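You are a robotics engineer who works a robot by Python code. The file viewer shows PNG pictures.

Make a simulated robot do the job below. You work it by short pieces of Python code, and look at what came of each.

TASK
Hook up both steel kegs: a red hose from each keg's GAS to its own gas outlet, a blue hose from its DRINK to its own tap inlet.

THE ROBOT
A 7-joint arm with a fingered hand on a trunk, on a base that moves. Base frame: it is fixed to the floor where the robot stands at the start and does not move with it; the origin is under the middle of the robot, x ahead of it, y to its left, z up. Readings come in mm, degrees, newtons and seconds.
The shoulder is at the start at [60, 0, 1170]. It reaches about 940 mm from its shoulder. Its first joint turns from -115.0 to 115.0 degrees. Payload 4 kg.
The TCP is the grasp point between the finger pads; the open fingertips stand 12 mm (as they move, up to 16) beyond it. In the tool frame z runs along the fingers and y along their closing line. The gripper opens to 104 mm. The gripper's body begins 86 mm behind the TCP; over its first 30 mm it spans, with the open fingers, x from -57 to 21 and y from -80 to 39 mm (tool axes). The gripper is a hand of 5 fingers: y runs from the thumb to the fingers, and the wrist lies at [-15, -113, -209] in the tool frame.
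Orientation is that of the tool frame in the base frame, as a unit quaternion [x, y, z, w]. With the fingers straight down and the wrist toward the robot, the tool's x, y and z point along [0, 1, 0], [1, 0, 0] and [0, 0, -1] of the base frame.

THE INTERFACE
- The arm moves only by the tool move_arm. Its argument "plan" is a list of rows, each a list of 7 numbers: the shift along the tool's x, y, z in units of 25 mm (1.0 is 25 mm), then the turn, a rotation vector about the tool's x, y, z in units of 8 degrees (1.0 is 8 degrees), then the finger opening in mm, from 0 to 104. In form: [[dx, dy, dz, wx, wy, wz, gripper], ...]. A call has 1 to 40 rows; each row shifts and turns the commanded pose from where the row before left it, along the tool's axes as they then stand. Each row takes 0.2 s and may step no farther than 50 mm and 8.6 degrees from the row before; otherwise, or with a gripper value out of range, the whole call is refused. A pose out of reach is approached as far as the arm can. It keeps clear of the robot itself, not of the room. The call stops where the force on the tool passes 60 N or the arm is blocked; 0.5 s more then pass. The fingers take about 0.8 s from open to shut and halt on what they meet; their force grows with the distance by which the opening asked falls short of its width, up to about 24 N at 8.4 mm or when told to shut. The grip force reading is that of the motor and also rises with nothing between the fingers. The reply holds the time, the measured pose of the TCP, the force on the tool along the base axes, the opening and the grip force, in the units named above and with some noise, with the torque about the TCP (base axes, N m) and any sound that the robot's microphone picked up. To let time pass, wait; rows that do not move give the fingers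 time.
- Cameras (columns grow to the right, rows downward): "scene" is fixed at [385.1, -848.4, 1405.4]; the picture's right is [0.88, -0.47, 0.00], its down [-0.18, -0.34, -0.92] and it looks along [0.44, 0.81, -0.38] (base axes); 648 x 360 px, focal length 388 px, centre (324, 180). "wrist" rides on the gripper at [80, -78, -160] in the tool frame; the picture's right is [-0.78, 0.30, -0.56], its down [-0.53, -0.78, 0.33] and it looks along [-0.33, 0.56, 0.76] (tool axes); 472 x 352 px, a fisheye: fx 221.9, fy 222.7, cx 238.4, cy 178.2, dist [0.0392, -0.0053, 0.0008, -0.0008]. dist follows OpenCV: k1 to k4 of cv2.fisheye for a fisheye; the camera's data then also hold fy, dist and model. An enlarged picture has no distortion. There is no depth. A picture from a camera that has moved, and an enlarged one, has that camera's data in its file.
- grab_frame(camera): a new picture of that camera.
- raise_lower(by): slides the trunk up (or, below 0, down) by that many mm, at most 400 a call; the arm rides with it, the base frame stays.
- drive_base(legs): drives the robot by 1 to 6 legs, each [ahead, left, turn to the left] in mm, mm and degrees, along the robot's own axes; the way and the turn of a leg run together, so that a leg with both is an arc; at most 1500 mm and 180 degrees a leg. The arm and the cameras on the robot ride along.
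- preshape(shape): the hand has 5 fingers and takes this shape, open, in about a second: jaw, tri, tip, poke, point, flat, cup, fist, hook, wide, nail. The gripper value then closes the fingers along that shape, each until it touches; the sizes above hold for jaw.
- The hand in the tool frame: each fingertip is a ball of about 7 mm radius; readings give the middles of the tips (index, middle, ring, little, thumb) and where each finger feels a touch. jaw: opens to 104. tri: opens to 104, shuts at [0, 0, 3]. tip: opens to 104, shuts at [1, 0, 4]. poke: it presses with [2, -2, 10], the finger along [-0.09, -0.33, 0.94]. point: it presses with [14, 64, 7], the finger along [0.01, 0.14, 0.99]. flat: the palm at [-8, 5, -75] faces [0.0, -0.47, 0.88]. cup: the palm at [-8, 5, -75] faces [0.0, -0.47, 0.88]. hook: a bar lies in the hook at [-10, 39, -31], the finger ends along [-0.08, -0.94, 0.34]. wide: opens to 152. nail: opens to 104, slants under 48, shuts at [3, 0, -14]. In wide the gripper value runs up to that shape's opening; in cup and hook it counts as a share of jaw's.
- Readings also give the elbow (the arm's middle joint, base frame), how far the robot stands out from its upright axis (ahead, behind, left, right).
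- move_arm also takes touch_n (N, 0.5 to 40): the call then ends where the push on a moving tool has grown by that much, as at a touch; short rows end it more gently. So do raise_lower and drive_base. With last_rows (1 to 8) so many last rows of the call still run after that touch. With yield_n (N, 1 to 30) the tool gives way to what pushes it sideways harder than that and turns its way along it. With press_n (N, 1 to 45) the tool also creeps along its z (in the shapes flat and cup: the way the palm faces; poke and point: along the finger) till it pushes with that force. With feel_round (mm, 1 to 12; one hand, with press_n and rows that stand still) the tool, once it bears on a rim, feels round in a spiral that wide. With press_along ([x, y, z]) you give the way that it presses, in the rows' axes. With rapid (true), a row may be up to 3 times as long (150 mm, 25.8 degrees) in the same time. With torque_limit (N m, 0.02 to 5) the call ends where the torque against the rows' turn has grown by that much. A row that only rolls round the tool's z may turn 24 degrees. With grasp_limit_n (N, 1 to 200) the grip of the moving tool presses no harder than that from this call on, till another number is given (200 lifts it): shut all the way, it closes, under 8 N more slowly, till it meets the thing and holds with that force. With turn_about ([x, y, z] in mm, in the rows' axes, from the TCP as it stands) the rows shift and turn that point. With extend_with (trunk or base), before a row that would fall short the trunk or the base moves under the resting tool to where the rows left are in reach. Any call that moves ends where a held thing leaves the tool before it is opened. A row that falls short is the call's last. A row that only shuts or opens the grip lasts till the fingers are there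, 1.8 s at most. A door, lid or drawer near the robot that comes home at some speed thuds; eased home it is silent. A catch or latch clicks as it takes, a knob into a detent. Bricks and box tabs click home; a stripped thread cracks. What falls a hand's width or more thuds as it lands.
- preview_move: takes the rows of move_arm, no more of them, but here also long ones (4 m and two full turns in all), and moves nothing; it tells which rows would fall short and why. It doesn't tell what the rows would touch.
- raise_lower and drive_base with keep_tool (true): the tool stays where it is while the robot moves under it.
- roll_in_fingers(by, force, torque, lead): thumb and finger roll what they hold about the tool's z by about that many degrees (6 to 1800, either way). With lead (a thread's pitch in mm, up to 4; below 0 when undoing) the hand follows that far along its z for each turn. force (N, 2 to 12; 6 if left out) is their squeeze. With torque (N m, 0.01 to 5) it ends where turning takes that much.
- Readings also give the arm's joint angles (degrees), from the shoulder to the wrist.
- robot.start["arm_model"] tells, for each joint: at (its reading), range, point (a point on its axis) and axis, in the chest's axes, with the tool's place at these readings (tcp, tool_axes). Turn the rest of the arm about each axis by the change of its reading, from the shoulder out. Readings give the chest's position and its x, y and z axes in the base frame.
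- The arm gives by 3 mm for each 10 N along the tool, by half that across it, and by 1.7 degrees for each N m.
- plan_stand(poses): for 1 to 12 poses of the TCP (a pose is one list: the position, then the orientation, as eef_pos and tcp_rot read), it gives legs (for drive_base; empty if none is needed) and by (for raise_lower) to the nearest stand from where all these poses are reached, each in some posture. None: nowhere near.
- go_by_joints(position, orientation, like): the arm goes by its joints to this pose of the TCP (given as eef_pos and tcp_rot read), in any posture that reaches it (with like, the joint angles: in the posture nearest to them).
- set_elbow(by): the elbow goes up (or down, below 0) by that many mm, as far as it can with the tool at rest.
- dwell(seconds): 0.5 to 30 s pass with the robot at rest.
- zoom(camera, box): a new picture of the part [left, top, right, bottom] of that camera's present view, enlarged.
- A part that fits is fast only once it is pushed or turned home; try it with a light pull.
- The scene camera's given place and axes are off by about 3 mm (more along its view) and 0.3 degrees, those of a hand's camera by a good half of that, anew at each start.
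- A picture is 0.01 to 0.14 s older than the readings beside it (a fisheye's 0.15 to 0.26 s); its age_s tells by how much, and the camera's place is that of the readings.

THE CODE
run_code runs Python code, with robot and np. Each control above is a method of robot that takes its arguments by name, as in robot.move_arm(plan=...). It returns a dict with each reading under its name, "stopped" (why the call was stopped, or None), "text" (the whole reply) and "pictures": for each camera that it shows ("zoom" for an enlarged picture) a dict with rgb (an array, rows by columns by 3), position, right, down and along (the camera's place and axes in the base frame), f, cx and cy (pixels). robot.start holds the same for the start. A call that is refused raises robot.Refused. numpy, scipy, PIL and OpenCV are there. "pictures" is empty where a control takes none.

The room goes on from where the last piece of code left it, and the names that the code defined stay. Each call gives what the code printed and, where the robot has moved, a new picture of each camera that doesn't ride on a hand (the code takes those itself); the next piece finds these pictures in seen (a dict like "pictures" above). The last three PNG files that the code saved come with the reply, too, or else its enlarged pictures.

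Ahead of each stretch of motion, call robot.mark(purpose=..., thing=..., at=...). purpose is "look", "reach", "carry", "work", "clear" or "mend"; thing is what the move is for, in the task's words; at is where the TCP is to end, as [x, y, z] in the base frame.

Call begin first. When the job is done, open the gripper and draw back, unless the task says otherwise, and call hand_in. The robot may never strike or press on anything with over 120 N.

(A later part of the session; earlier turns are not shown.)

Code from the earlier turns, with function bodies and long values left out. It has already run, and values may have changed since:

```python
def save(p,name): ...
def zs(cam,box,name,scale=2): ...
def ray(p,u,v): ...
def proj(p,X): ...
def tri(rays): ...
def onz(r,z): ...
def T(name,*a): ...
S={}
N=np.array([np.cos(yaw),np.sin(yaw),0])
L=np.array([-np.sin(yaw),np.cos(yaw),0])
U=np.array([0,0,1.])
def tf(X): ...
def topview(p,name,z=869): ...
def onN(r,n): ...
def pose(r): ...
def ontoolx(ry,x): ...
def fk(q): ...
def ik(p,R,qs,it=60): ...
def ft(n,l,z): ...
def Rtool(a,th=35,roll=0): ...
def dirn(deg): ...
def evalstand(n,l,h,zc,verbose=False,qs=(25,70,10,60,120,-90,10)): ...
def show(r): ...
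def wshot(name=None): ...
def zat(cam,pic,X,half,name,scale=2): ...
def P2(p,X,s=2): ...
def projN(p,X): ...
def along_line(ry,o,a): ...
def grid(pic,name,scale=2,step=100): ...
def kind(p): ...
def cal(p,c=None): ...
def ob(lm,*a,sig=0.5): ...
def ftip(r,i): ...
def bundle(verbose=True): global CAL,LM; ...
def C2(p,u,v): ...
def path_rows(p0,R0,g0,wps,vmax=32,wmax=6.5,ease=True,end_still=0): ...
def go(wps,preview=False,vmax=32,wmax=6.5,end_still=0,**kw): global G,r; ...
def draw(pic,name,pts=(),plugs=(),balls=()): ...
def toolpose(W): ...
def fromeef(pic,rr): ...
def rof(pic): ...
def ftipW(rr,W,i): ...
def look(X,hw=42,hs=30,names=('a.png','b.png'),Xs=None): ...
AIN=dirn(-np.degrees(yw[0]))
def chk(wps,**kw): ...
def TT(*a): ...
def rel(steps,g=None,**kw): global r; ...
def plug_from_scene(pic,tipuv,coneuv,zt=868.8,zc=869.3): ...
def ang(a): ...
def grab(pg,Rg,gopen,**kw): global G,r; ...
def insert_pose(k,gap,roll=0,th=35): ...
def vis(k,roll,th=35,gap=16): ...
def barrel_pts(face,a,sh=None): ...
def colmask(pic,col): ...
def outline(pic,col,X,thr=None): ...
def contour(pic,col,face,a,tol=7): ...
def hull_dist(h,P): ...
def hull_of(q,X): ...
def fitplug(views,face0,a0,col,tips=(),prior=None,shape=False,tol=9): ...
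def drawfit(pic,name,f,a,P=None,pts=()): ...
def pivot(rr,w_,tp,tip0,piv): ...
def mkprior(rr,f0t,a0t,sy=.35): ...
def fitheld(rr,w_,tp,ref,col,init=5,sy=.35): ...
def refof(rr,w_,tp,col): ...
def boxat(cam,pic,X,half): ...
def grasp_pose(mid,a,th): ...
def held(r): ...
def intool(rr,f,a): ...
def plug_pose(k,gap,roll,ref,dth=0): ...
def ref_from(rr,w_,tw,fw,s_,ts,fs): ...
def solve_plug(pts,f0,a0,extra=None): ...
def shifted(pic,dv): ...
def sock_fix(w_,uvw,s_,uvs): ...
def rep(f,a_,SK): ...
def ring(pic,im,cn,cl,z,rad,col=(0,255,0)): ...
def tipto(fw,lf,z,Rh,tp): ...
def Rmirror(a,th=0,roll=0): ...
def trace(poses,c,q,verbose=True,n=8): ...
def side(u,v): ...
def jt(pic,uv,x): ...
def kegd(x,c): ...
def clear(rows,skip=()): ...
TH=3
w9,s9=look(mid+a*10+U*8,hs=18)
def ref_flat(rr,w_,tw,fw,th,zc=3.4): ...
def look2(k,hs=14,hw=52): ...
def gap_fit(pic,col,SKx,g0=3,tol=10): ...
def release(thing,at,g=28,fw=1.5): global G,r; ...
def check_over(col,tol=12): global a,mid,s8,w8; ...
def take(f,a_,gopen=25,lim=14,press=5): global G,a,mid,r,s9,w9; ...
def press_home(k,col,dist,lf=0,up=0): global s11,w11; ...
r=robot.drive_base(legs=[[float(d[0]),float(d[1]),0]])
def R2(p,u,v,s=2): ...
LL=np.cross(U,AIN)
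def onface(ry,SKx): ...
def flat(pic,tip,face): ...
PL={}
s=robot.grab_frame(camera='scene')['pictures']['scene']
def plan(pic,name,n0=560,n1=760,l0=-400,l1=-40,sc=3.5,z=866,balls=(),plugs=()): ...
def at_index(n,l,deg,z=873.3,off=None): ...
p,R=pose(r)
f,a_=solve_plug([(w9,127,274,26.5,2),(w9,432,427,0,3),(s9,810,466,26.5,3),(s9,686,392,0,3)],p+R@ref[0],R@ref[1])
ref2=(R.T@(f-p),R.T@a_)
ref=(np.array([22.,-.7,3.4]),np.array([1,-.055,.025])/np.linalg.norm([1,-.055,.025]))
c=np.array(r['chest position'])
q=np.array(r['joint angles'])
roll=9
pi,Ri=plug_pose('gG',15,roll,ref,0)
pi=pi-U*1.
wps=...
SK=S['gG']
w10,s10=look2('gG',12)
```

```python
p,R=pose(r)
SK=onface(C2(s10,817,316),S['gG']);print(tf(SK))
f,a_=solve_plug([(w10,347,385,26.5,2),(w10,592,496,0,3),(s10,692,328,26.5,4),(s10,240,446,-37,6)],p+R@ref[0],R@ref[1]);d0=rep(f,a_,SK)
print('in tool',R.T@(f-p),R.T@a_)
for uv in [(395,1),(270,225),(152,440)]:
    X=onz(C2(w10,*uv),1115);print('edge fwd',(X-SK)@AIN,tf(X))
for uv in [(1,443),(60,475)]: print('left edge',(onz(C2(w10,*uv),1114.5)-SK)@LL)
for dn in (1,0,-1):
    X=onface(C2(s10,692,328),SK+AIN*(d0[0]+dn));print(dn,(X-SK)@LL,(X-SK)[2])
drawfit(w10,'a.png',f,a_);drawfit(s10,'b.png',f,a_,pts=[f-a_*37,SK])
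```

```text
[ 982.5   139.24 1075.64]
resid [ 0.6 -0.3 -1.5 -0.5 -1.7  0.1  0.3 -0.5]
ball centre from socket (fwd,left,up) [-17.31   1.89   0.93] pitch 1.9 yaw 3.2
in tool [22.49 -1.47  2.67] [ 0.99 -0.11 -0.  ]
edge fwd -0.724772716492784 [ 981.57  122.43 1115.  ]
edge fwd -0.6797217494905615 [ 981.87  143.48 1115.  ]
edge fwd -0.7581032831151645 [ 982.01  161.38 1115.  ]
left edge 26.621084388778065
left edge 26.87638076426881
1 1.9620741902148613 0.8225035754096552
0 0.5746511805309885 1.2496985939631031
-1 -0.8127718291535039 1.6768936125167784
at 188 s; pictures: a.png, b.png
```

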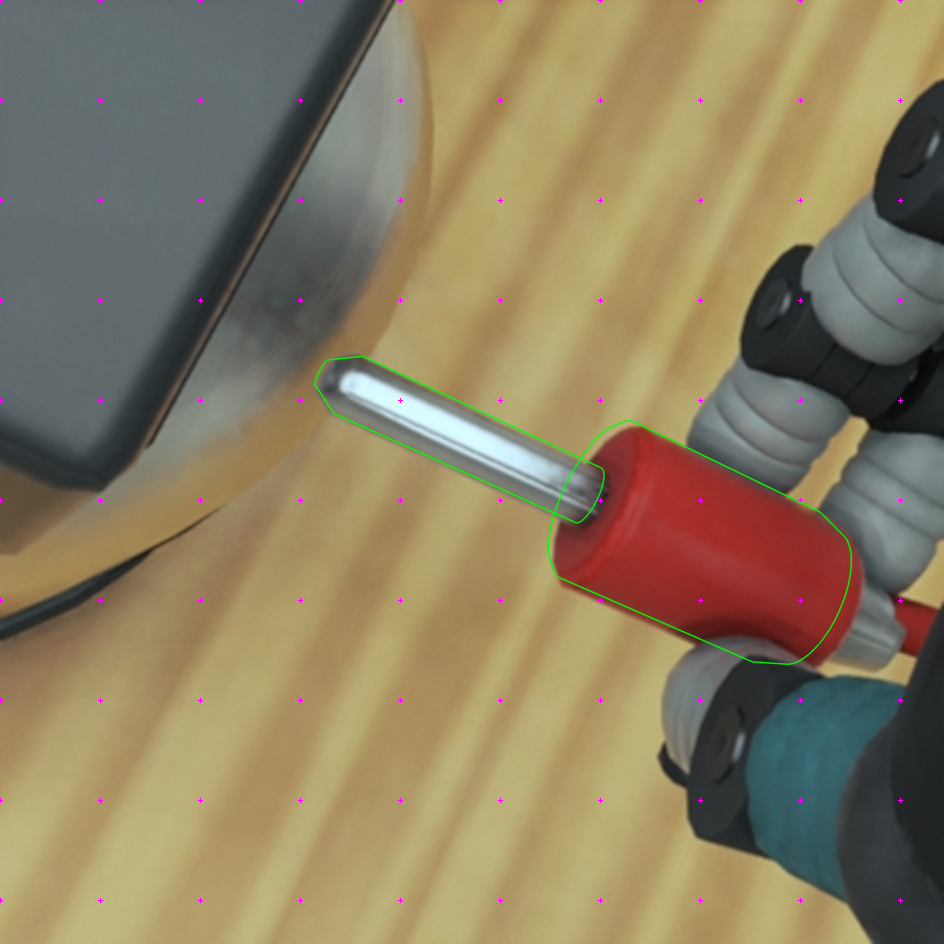

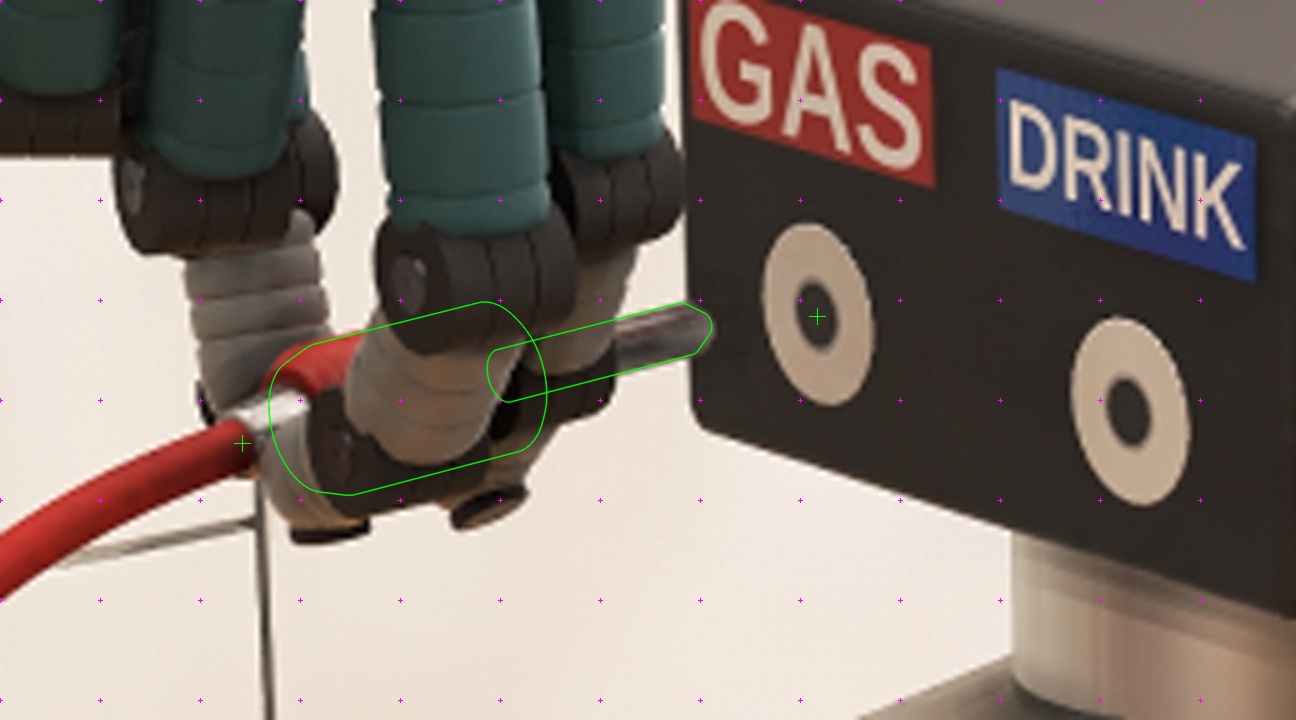

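```python
p,R=pose(r)
robot.mark(purpose='work',thing='red hose',at=list(p+AIN*43))
rel([(4,-.8,-.5),(4,-.8,-.5),(4,0,0),(4,0,0),(4,0,0),(4,.3,.2),(3,.3,.2)],touch_n=4);print(r['fingertips'])
w11,s11=look2('gG',12);p,R=pose(r)
f,a_,Ps=fitplug([w11],p+R@np.array([22.3,-1.3,3.]),R@ref[1],'r',prior=lambda f,a:np.tile([(f+a*(-(f-SK)@AIN)-SK)[2]/.5,(a[2]*57-1)/2],20));rep(f,a_,SK);print('gap',(SK-f)@AIN);drawfit(w11,'a.png',f,a_,Ps[0]);drawfit(s11,'b.png',f,a_,pts=[f-a_*37])
```

```text
t 190.2 stop stopped in row 7: the force on the tool changed by as much as was asked; the commanded pose now lies on the row's line, as far along as the tool got tcp [ 938.37  139.24 1075.6 ] F [-3.5 -0.5  0. ] w 13.7 gf 14.4 q [-9.9, 65.2, 53.3, 41.1, 108.8, -102.4, -58.7]
  > touch: [[8.9, 8.2, 3.1], [-6.1, 6.6, 3.3], -, -, [-0.5, -9.1, 3.4]]
  > joints allow a turn about the tool's z of: [20.0, -120.0]
  > stopped in row 7: the force on the tool changed by as much as was asked; the commanded pose now lies on the row's line, as far along as the tool got
[[8.3, 13.2, 3.3], [-8.7, 10.9, 3.0], [-24.6, -4.7, -66.4], [-36.7, -5.1, -71.0], [-0.1, -13.9, 2.0]]
ball centre from socket (fwd,left,up) [ 4.08 -0.89  0.06] pitch 1.7 yaw -0.8
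gap 22.40549434191126
at 190 s; pictures: scene, a.png, b.png
```

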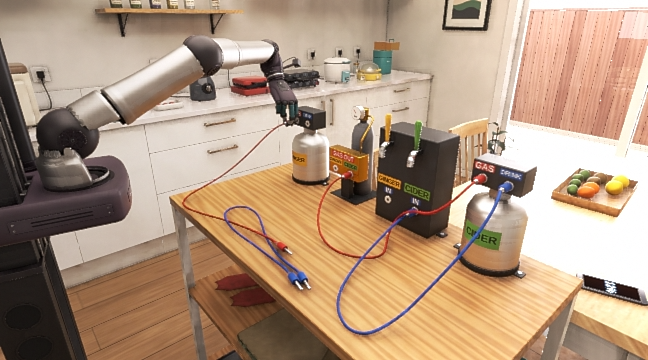

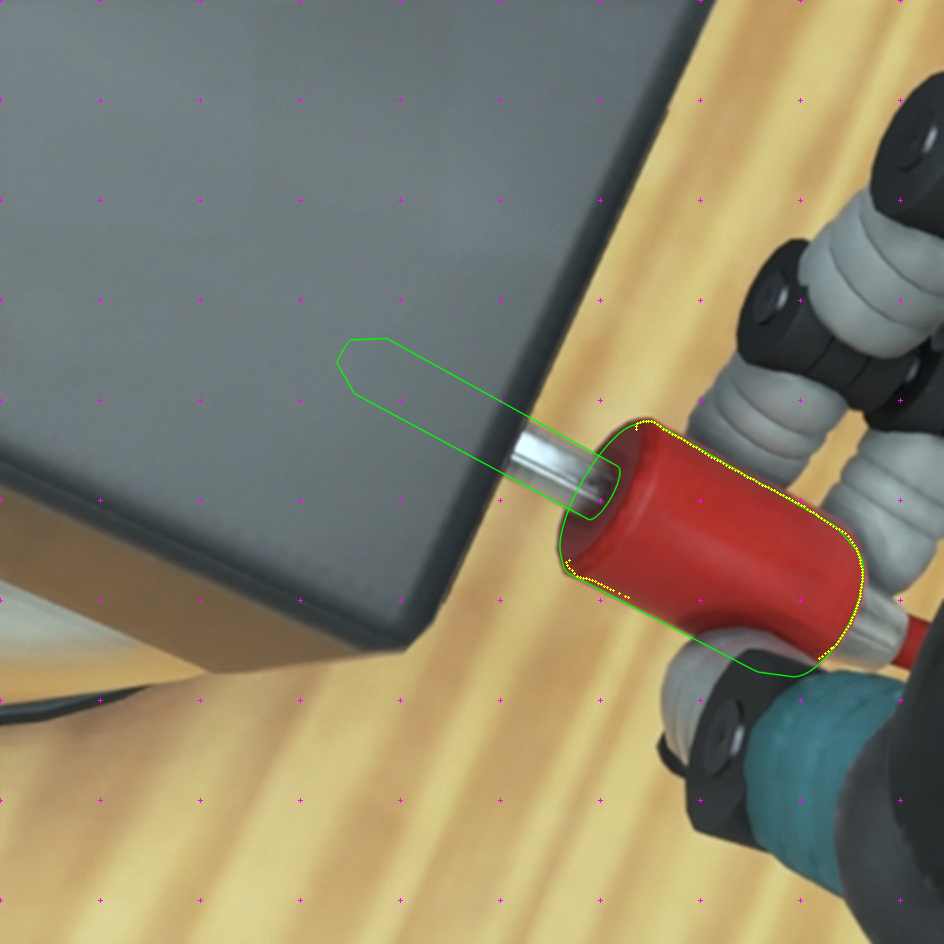

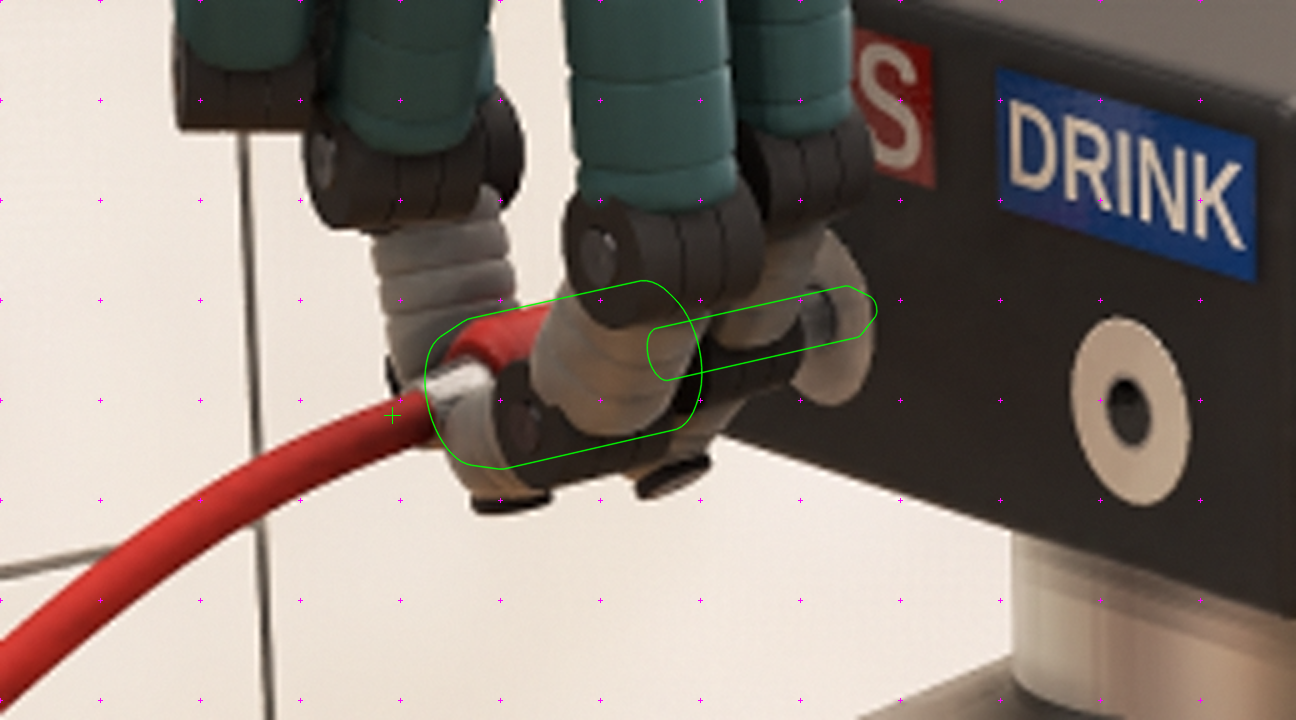

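```python
for g in (18,20,22): print(g,P2(cal(s11),SK-AIN*(g+37)))
p,R=pose(r)
robot.mark(purpose='work',thing='red hose',at=list(p+AIN*21))
dist=29;n=7;st=(dist-4)/n
rel([(0,0,.4),(2,.1,.6),(2,.1,.4)]+[(st,0,0)]*n+[(0,0,0)],touch_n=24,grasp_limit_n=200);print(r['fingertips'])
w11,s11=look2('gG',12);draw(w11,'a.png');drawfit(s11,'b.png',SK,AIN,pts=[SK-AIN*37])
```

```text
18 [423.5  392.59]
20 [408.82 395.45]
22 [394.11 398.31]
t 192.7 stop None tcp [ 961.59  139.01 1078.8 ] F [-22.4  -0.7   0.6] w 10.3 gf 23.8 q [-15.5, 70.3, 51.5, 26.4, 106.5, -104.8, -66.3]
  > touch: [[7.9, 8.9, 4.0], [-7.6, 6.8, 2.5], -, -, [-2.2, -7.3, 3.1]]
  > joints allow a turn about the tool's z of: [0.0, -120.0]
  > heard: snap
[[9.5, 12.3, 3.9], [-10.6, 10.7, 3.3], [-24.6, -4.7, -66.4], [-36.7, -5.1, -71.0], [-1.9, -13.6, 2.2]]
at 193 s; pictures: scene, a.png, b.png
```

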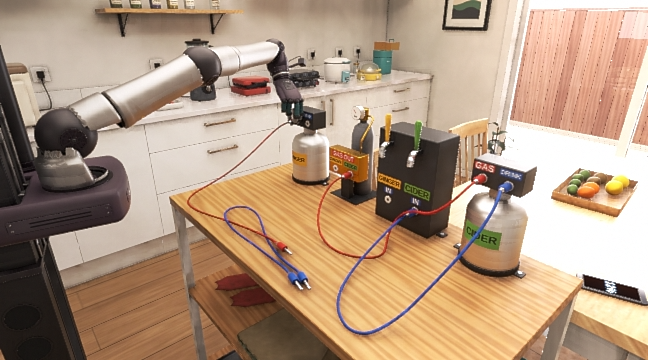

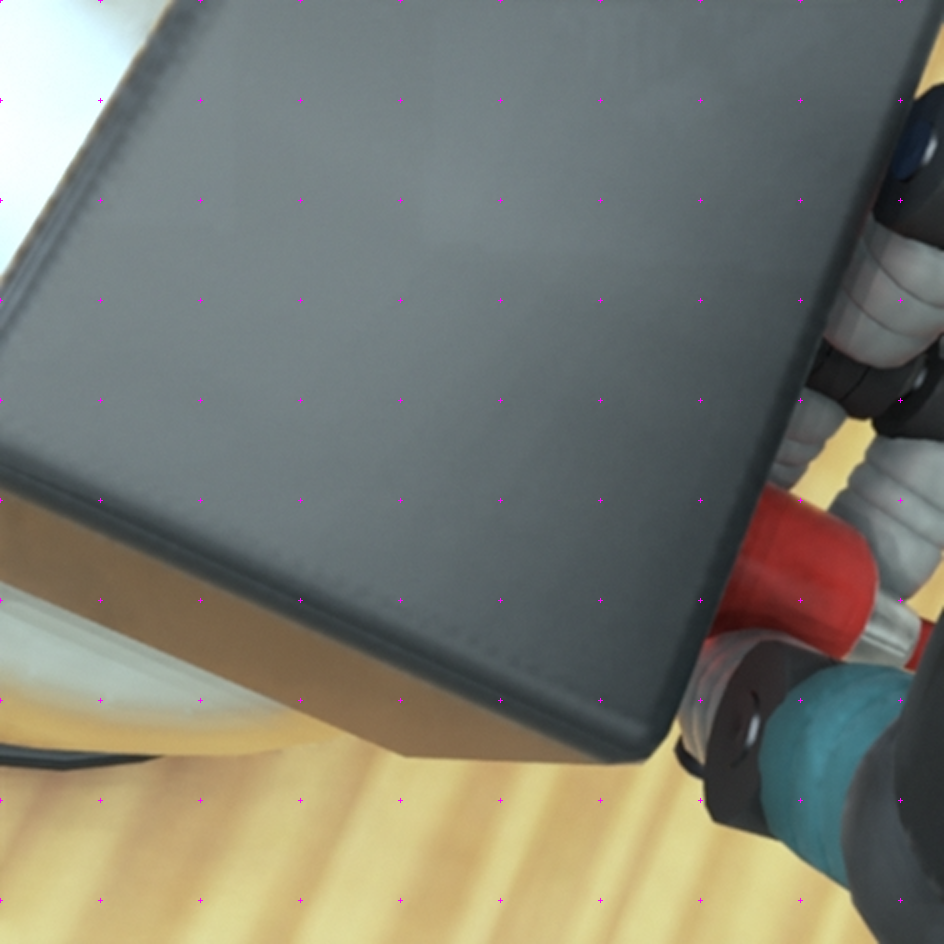

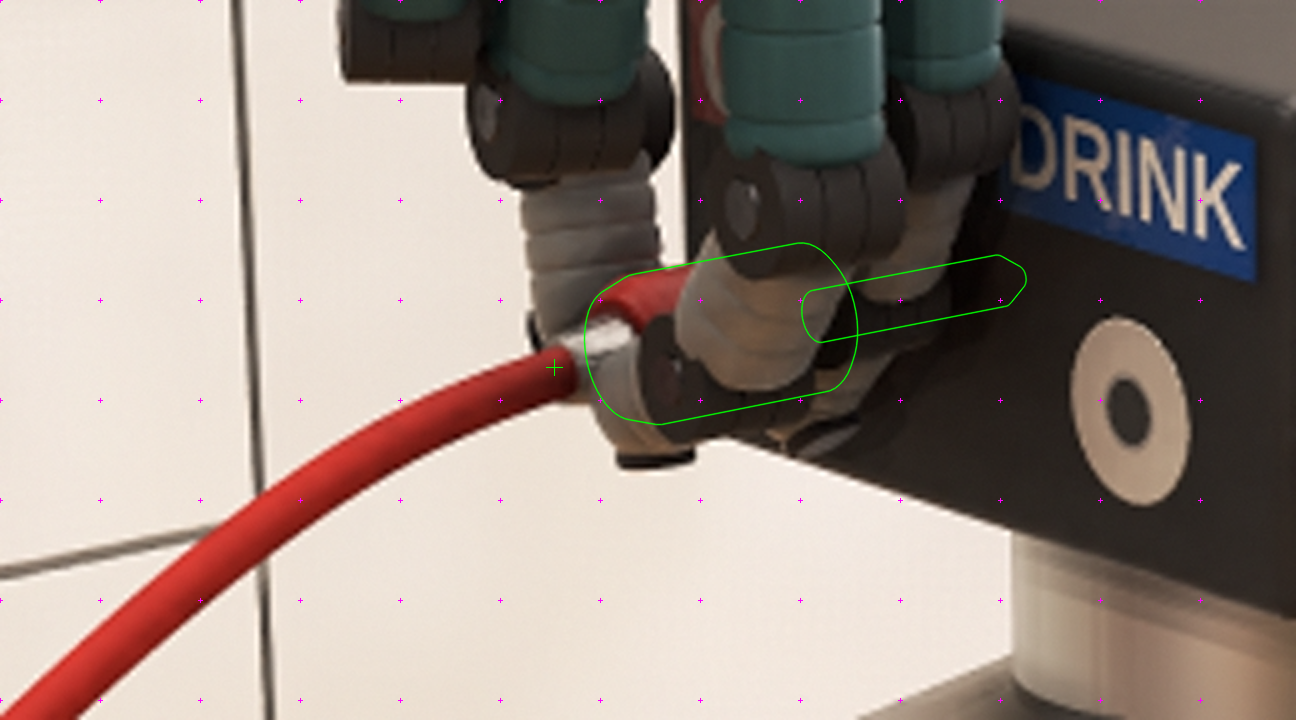

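```python
p,R=pose(r)
robot.mark(purpose='work',thing='red hose',at=list(p-AIN*14))
rel([(-4.5,0,0),(-4.5,0,0),(-5,0,0),(0,0,0),(0,0,0),(0,0,0)])
w11,s11=look2('gG',12);print('cone',P2(cal(s11),SK-AIN*37));drawfit(s11,'b.png',SK,AIN,pts=[SK-AIN*37])
zr=zat('scene',cal(s),ft(660,-215,869),13,'a.png');draw(zr,'a.png',plugs=[PL['R2a']])
s=robot.grab_frame(camera='scene')['pictures']['scene']
zz=robot.zoom(camera='scene',box=[160,175,330,300])['pictures']['zoom'];plan(zz,'c.png',n0=540,n1=780,l0=-420,l1=280,sc=1.85,plugs=[PL[k] for k in ('R2a','B1a','B1b')])
```

```text
t 194.2 stop None tcp [ 956.64  138.9  1078.2 ] F [ 6.2  2.4 -0.8] w 8.8 gf 24.1 q [-12.3, 67.3, 52.6, 34.4, 107.5, -103.0, -62.2]
  > mean force: [4.96, 3.24, 0.56]
  > touch: [[10.4, 8.4, 4.2], [-5.3, 6.1, 3.2], -, -, [1.9, -9.4, 3.0]]
  > joints allow a turn about the tool's z of: [10.0, -120.0]
cone [554.45 367.1 ]
at 194 s; pictures: scene, b.png, a.png, c.png
```

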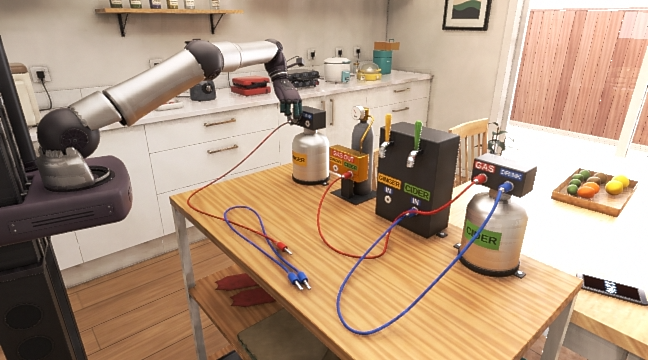

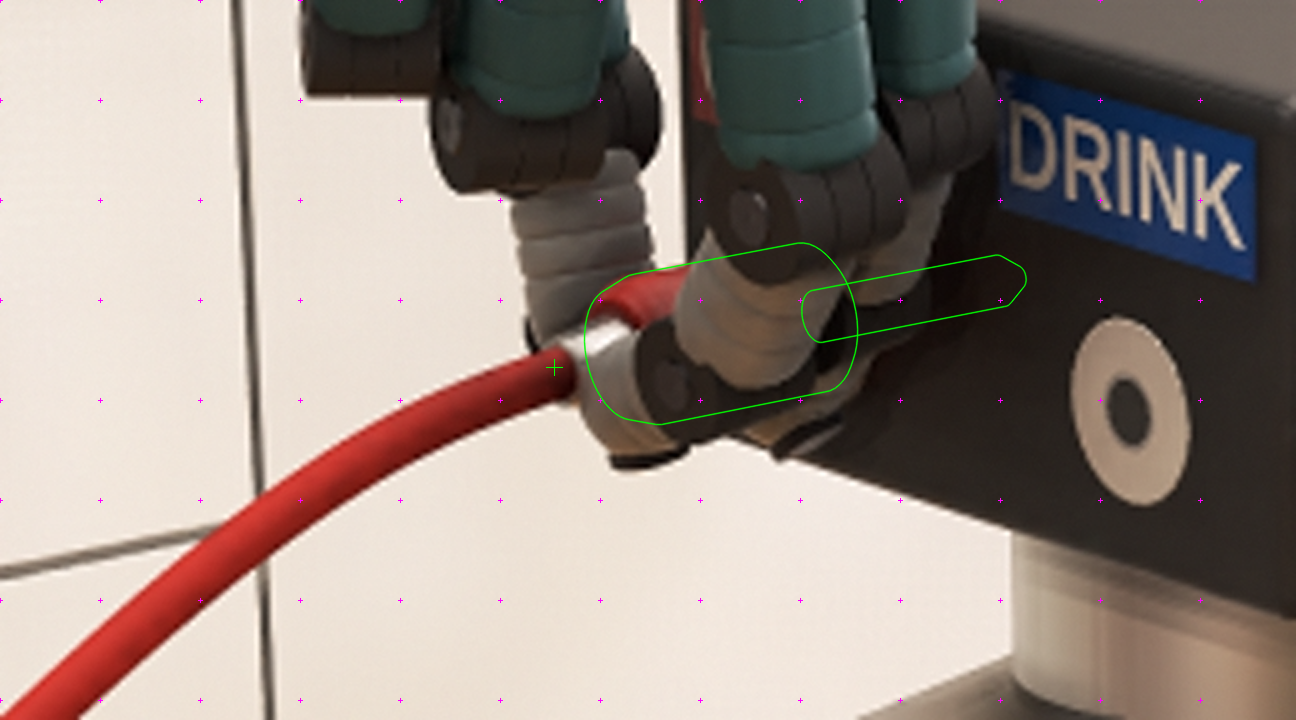

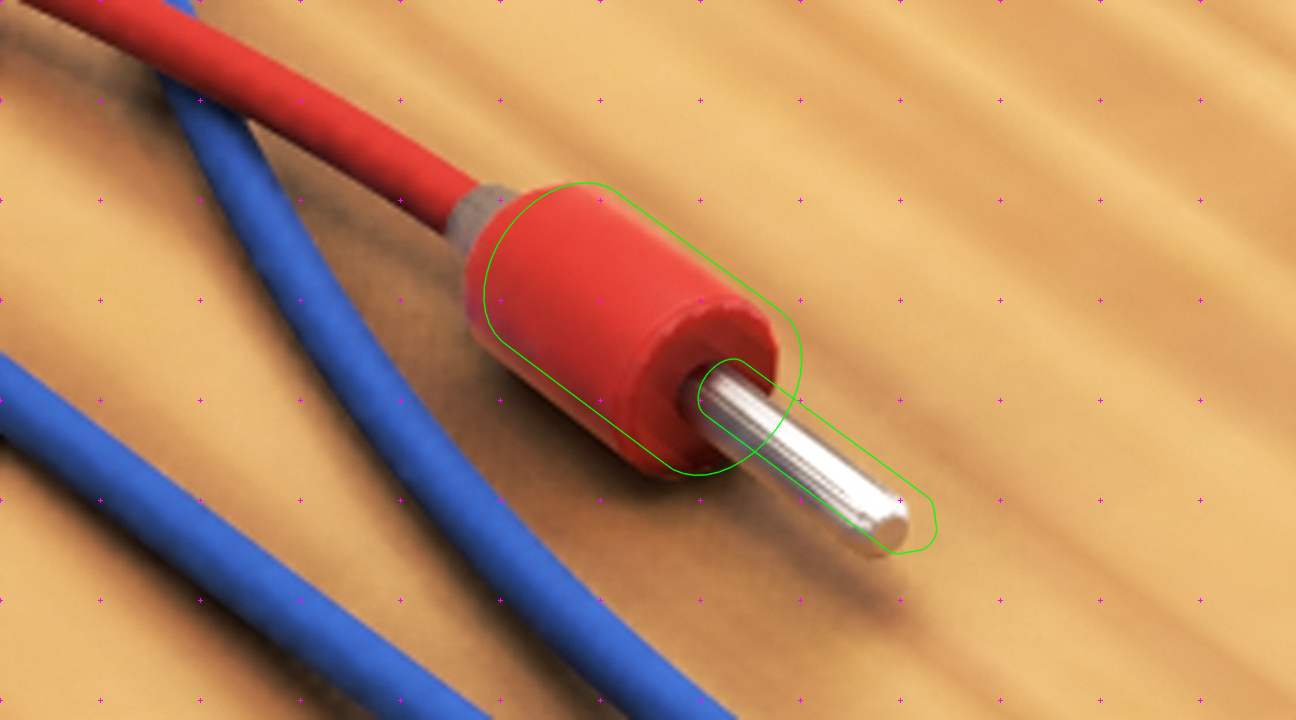

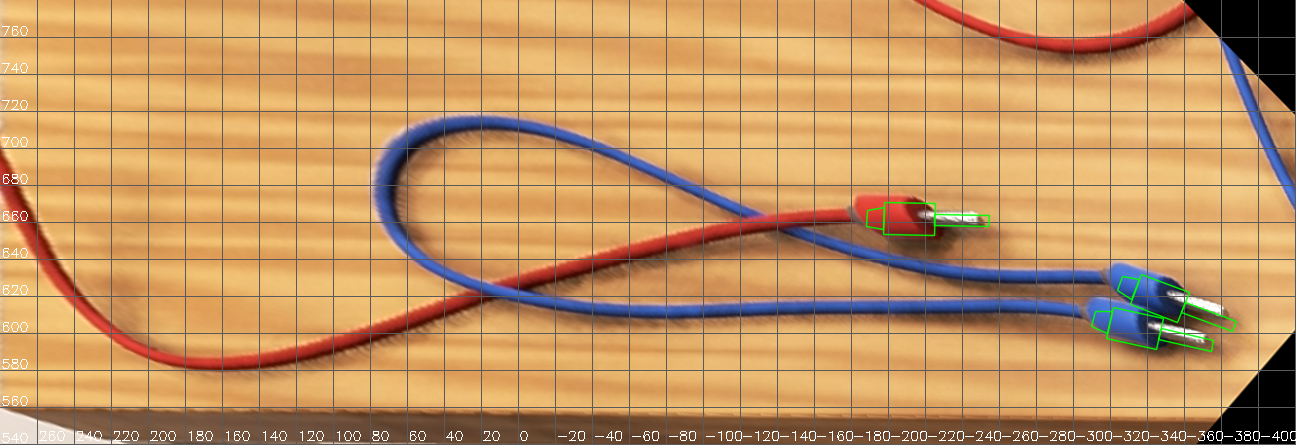

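```python
mid,a=flat(zr,(873,521),(707,397));PL['R2a']=(mid.copy(),a.copy())
p,R=pose(r)
MIDF=np.array([-9.,19.2,3.4])
t_=tf(mid+a*23.5)
pA,RA=at_index(t_[0]-12.8,t_[1],-97,off=MIDF)
wps=[(p-AIN*22+U*30,R,24),(ft(880,85,1105),Rtool(dirn(-12),TH,5),25),(ft(780,-90,1020),Rtool(dirn(-55),TH),25),(pA+U*55+L*8,Rtool(dirn(-92),TH),25),(pA+U*22,RA,25)]
chk(wps)
release('red hose',p-AIN*22+U*30,g=24)
robot.mark(purpose='reach',thing='red hose',at=list(pA))
go(wps,vmax=38,wmax=6.5,end_still=2);print(r['fingertips'])
w8,s8=look(mid+a*15+U*5,hw=50,hs=26);draw(w8,'a.png',plugs=[PL['R2a']],balls=[ftip(r,i)-U*22 for i in (0,1,4)]);draw(s8,'b.png',plugs=[PL['R2a']],balls=[ftip(r,i) for i in (0,1,4)])
sc=zat('scene',cal(s),S['gG']-AIN*20,12,'c.png');drawfit(sc,'c.png',SK,AIN)
```

```text
[ 659.6  -211.72  869.1 ] -91.3 25.8
clearance [(('iPIP', 'gHead'), 20), (('tIP', 'gHead'), 22), (('tMid', 'gHead'), 29), (('knuck', 'gHead'), 41), (('tIP', 'table'), 43), (('thumb', 'gHead'), 45), (('palm', 'gHead'), 53)] q [ 40.  67.  37.  73. 134. -91.   1.]
21 every row is in reach
t 195.1 stop None tcp [ 956.84  137.52 1077.3 ] F [-0.1  0.2  0.3] w 26.7 gf 0.1 q [-12.6, 67.8, 52.5, 33.5, 107.3, -103.2, -62.8]
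  > joints allow a turn about the tool's z of: [10.0, -120.0]
t 200.0 stop None tcp [ 663.62 -246.23  895.6 ] F [ 1.2 -0.9  0.6] w 25.8 gf 0.1 q [41.0, 67.1, 37.8, 72.3, 133.6, -92.0, 0.6]
  > mean force: [0.39, -0.1, -0.19]
  > joints allow a turn about the tool's z of: [190.0, -360.0]
  err [-0.62  0.07  0.3 ] [0.39 0.17 0.17]
[[8.3, 18.8, 3.7], [-8.0, 19.1, 4.1], [-25.2, -6.9, -55.4], [-37.4, -9.2, -61.3], [-0.6, -19.8, 2.9]]
at 200 s; pictures: scene, a.png, b.png, c.png
```

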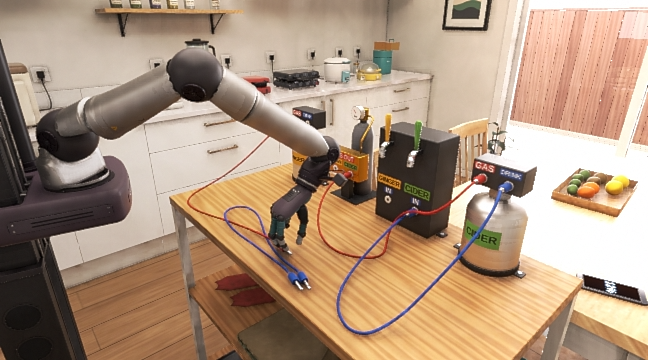

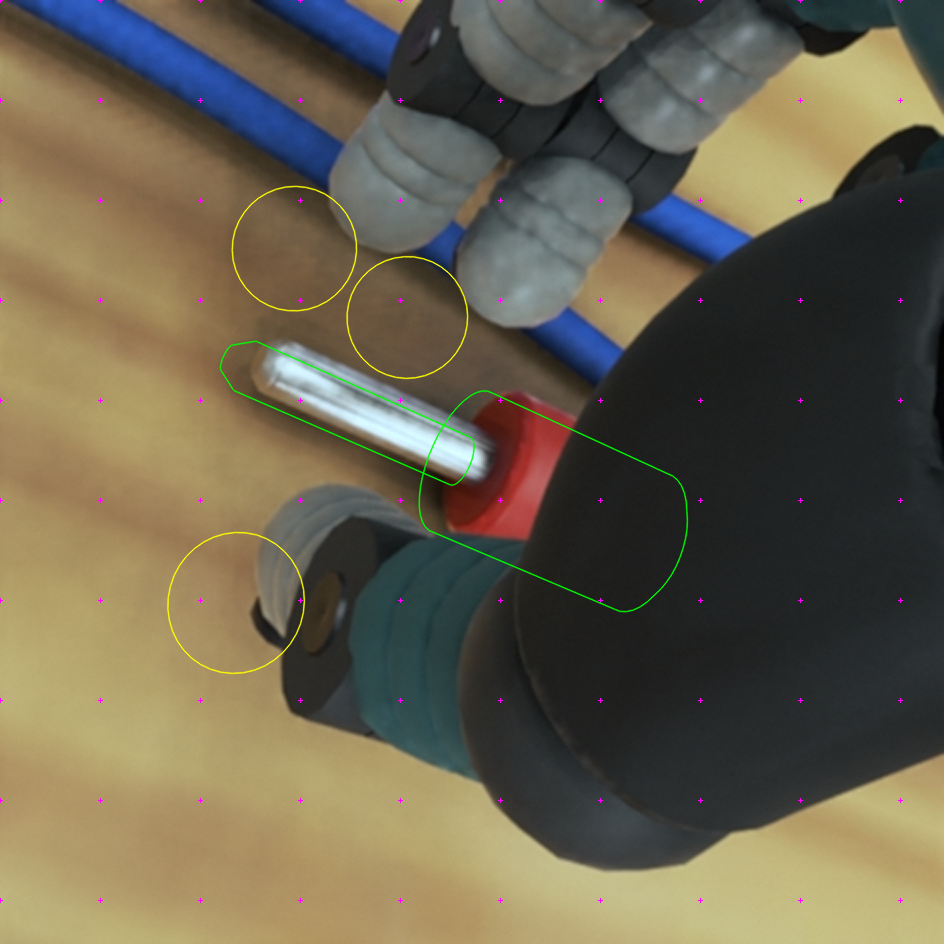

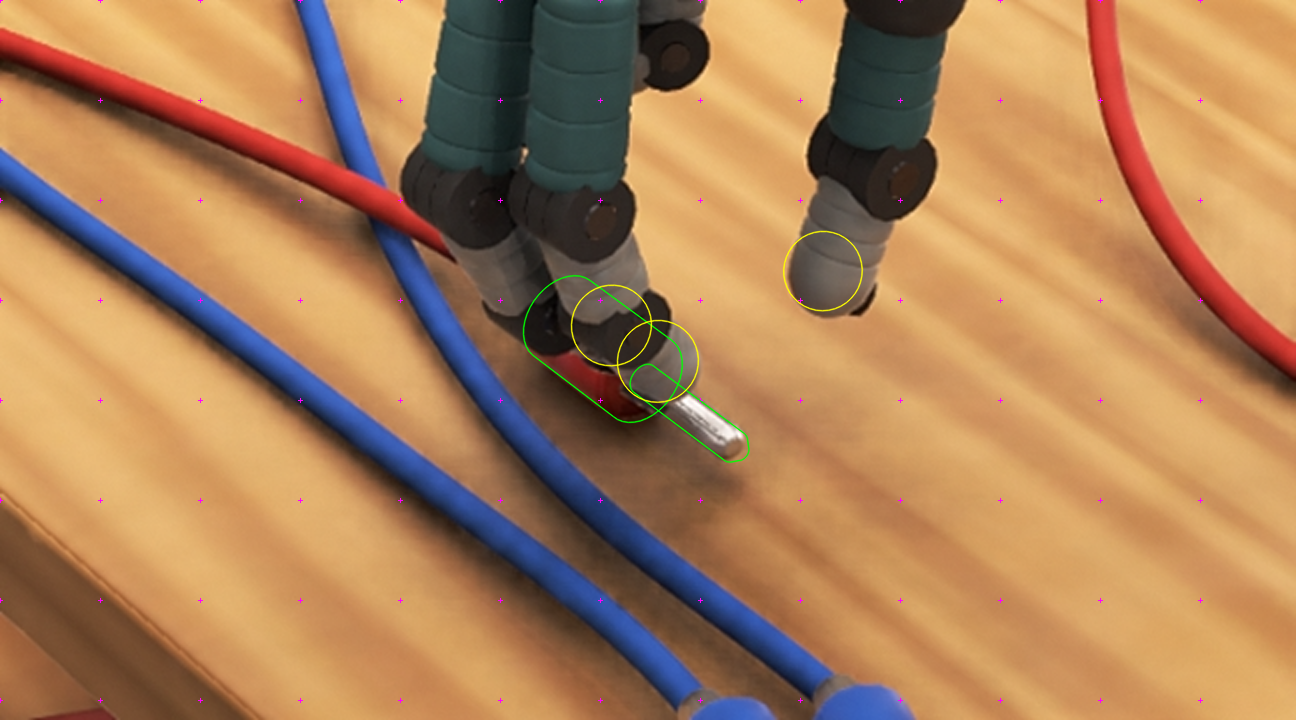

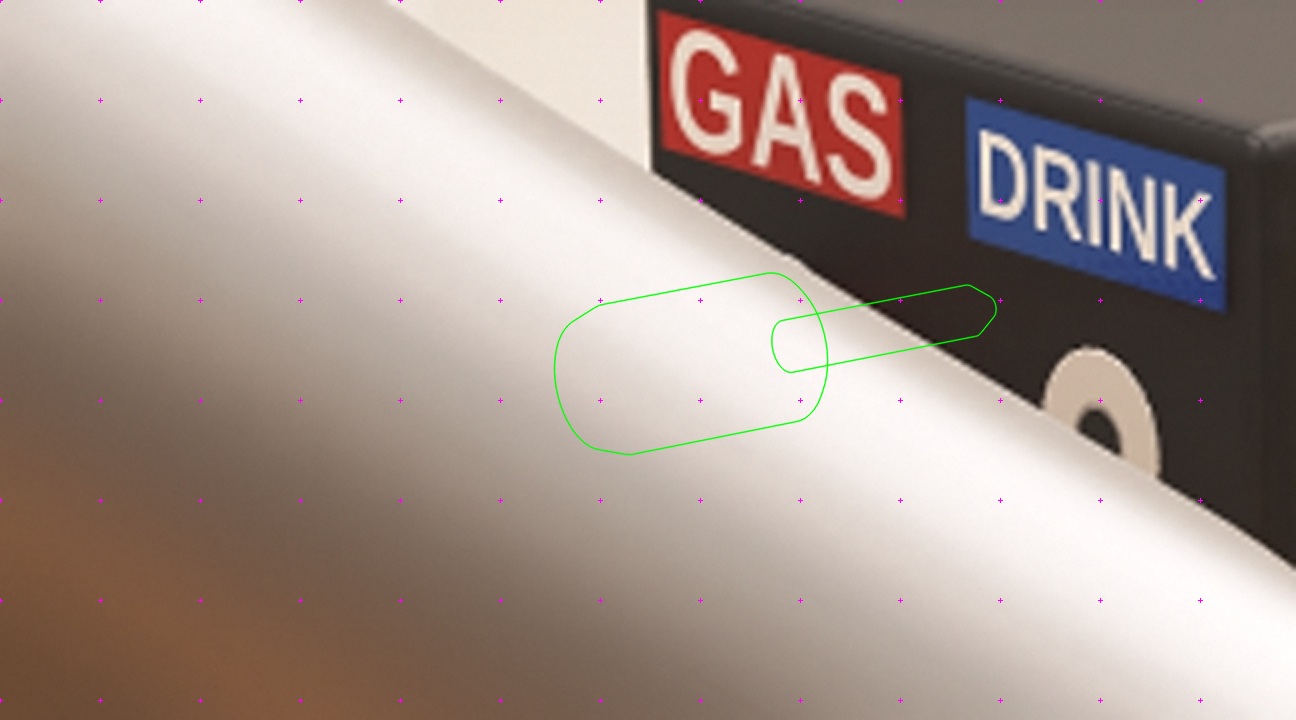

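```python
p,R=pose(r)
pl=p+L*3;pl[2]=873.4
pp=pl+N*16
robot.mark(purpose='work',thing='red hose',at=list(pp))
go([(pl+U*12,R,25),(pl,R,25),(pl+N*3,R,25),(pp,R,25)],vmax=8,end_still=2,touch_n=5)
w8,s8=look(mid+a*15+U*5+N*12,hw=50,hs=22);draw(w8,'a.png');draw(s8,'b.png',plugs=[PL['R2a']],balls=[ftip(r,i) for i in (0,1,4)])
```

```text
t 202.3 stop None tcp [ 681.   -242.37  872.5 ] F [-1.1  0.1 -0.2] w 25.8 gf 0.1 q [38.5, 70.9, 37.3, 68.1, 133.1, -91.9, 1.0]
  > mean force: [0.11, 0.22, 0.16]
  > joints allow a turn about the tool's z of: [190.0, -360.0]
  err [ 1.38  0.86 -0.9 ] [0. 0. 0.]
at 202 s; pictures: scene, a.png, b.png
```

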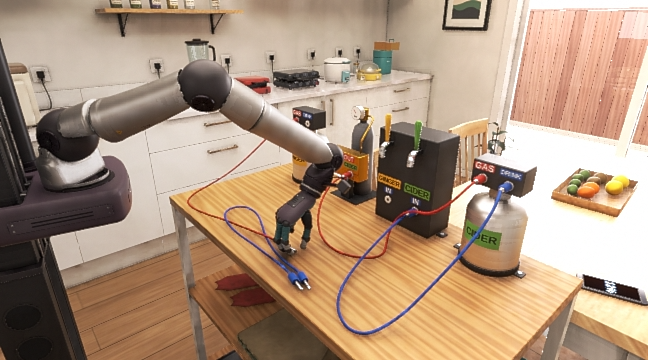

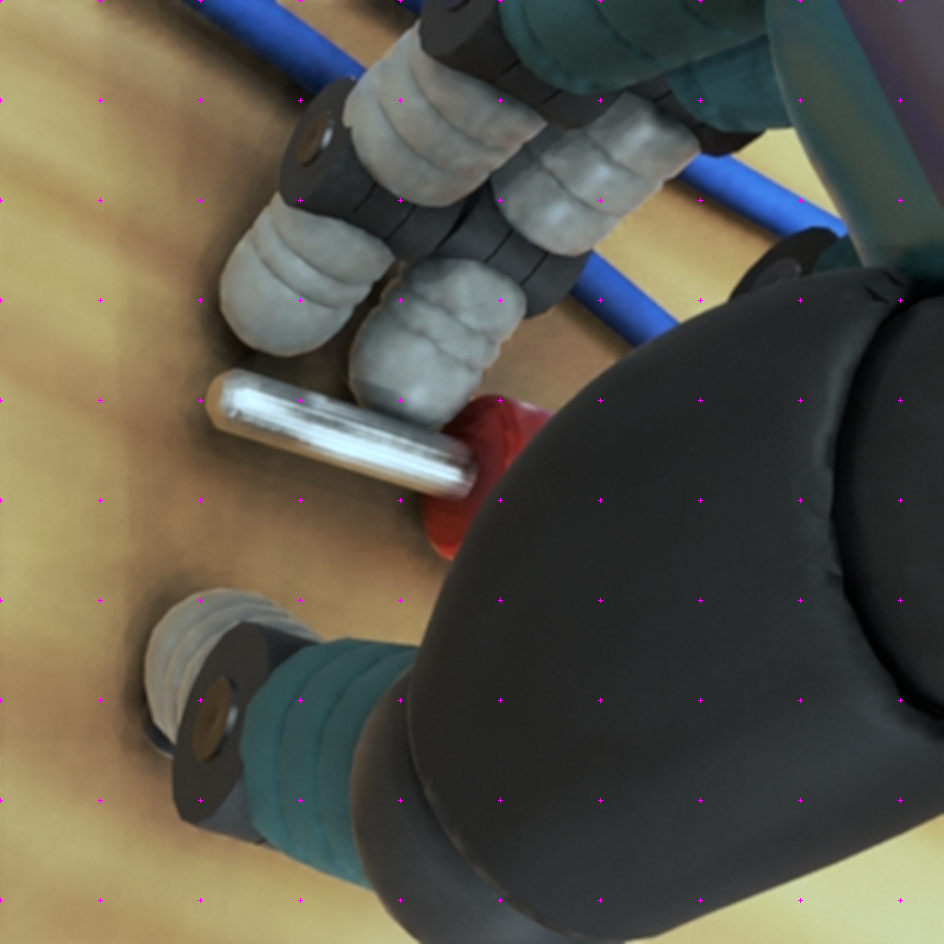

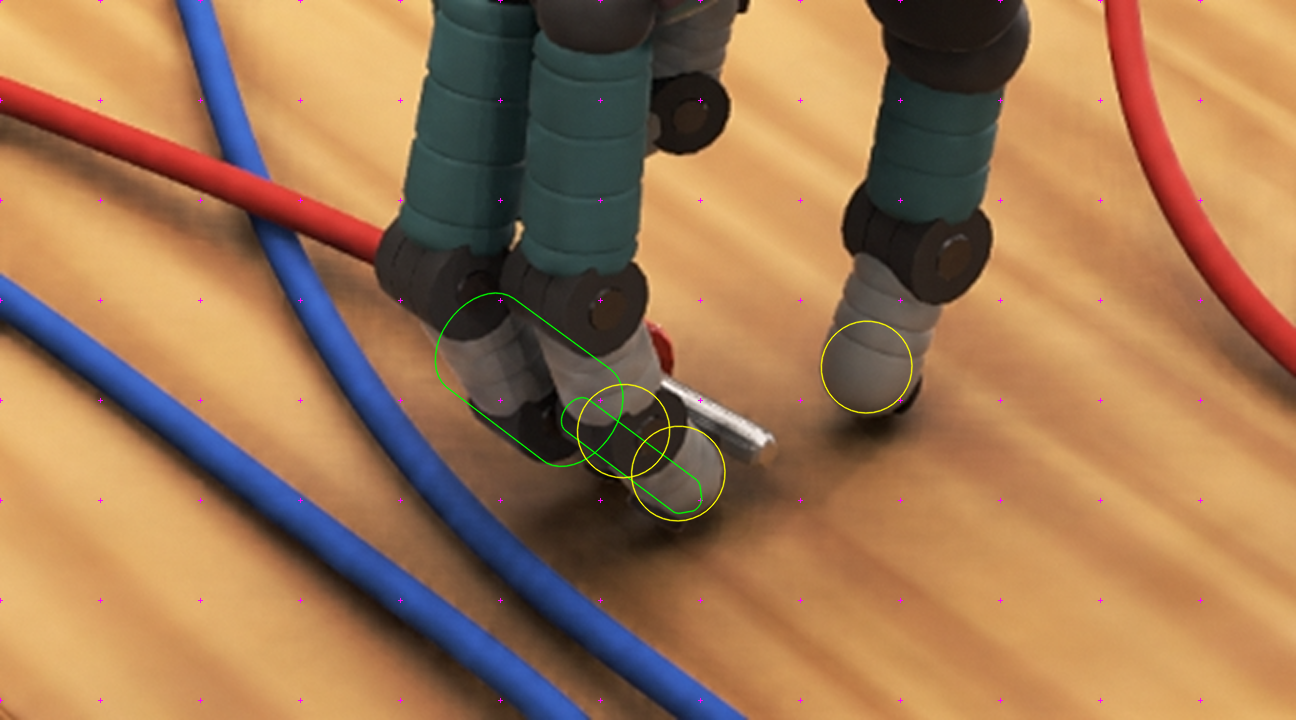

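```python
mid,a=flat(w8,(238,402),(455,470));mid[2]=869
print(tf(onz(C2(s8,755,444),869.1)),tf(mid+a*40.25))
p,R=pose(r);pg,Rg=grasp_pose(mid,a,TH);y=np.cross(a,U);pg2=pg-y*.8;pg2[2]=p[2]+.5
print('shift',(pg2-p)@a,(pg2-p)@y)
robot.mark(purpose='reach',thing='red hose',at=list(pg))
go([(p+y*((pg2-p)@y+.5)+U*.5,Rg,25),(pg2,Rg,25)],vmax=9,end_still=2,touch_n=5)
f,a_=check_over('r',8)
```

```text
[ 670.  -210.4  869.1] -83.7 26.0
[ 674.99 -249.68  869.1 ] [ 674.39 -250.41  869.  ]
shift -39.353525563277266 7.652934633871855
t 205.5 stop None tcp [ 669.34 -203.75  872.5 ] F [ 0.2 -0.2 -0.3] w 25.8 gf 0.0 q [36.9, 66.5, 38.1, 80.6, 127.8, -86.5, 0.4]
  > mean force: [-0.23, -0.6, 0.41]
  > joints allow a turn about the tool's z of: [200.0, -360.0]
  err [ 0.23  0.34 -0.5 ] [-0.41 -0.23 -0.11]
was [ 670.  -210.4  869. ] -83.7 now [ 668.55 -207.94  869.3 ] -84.7
at 205 s; pictures: scene, a.png, b.png
```

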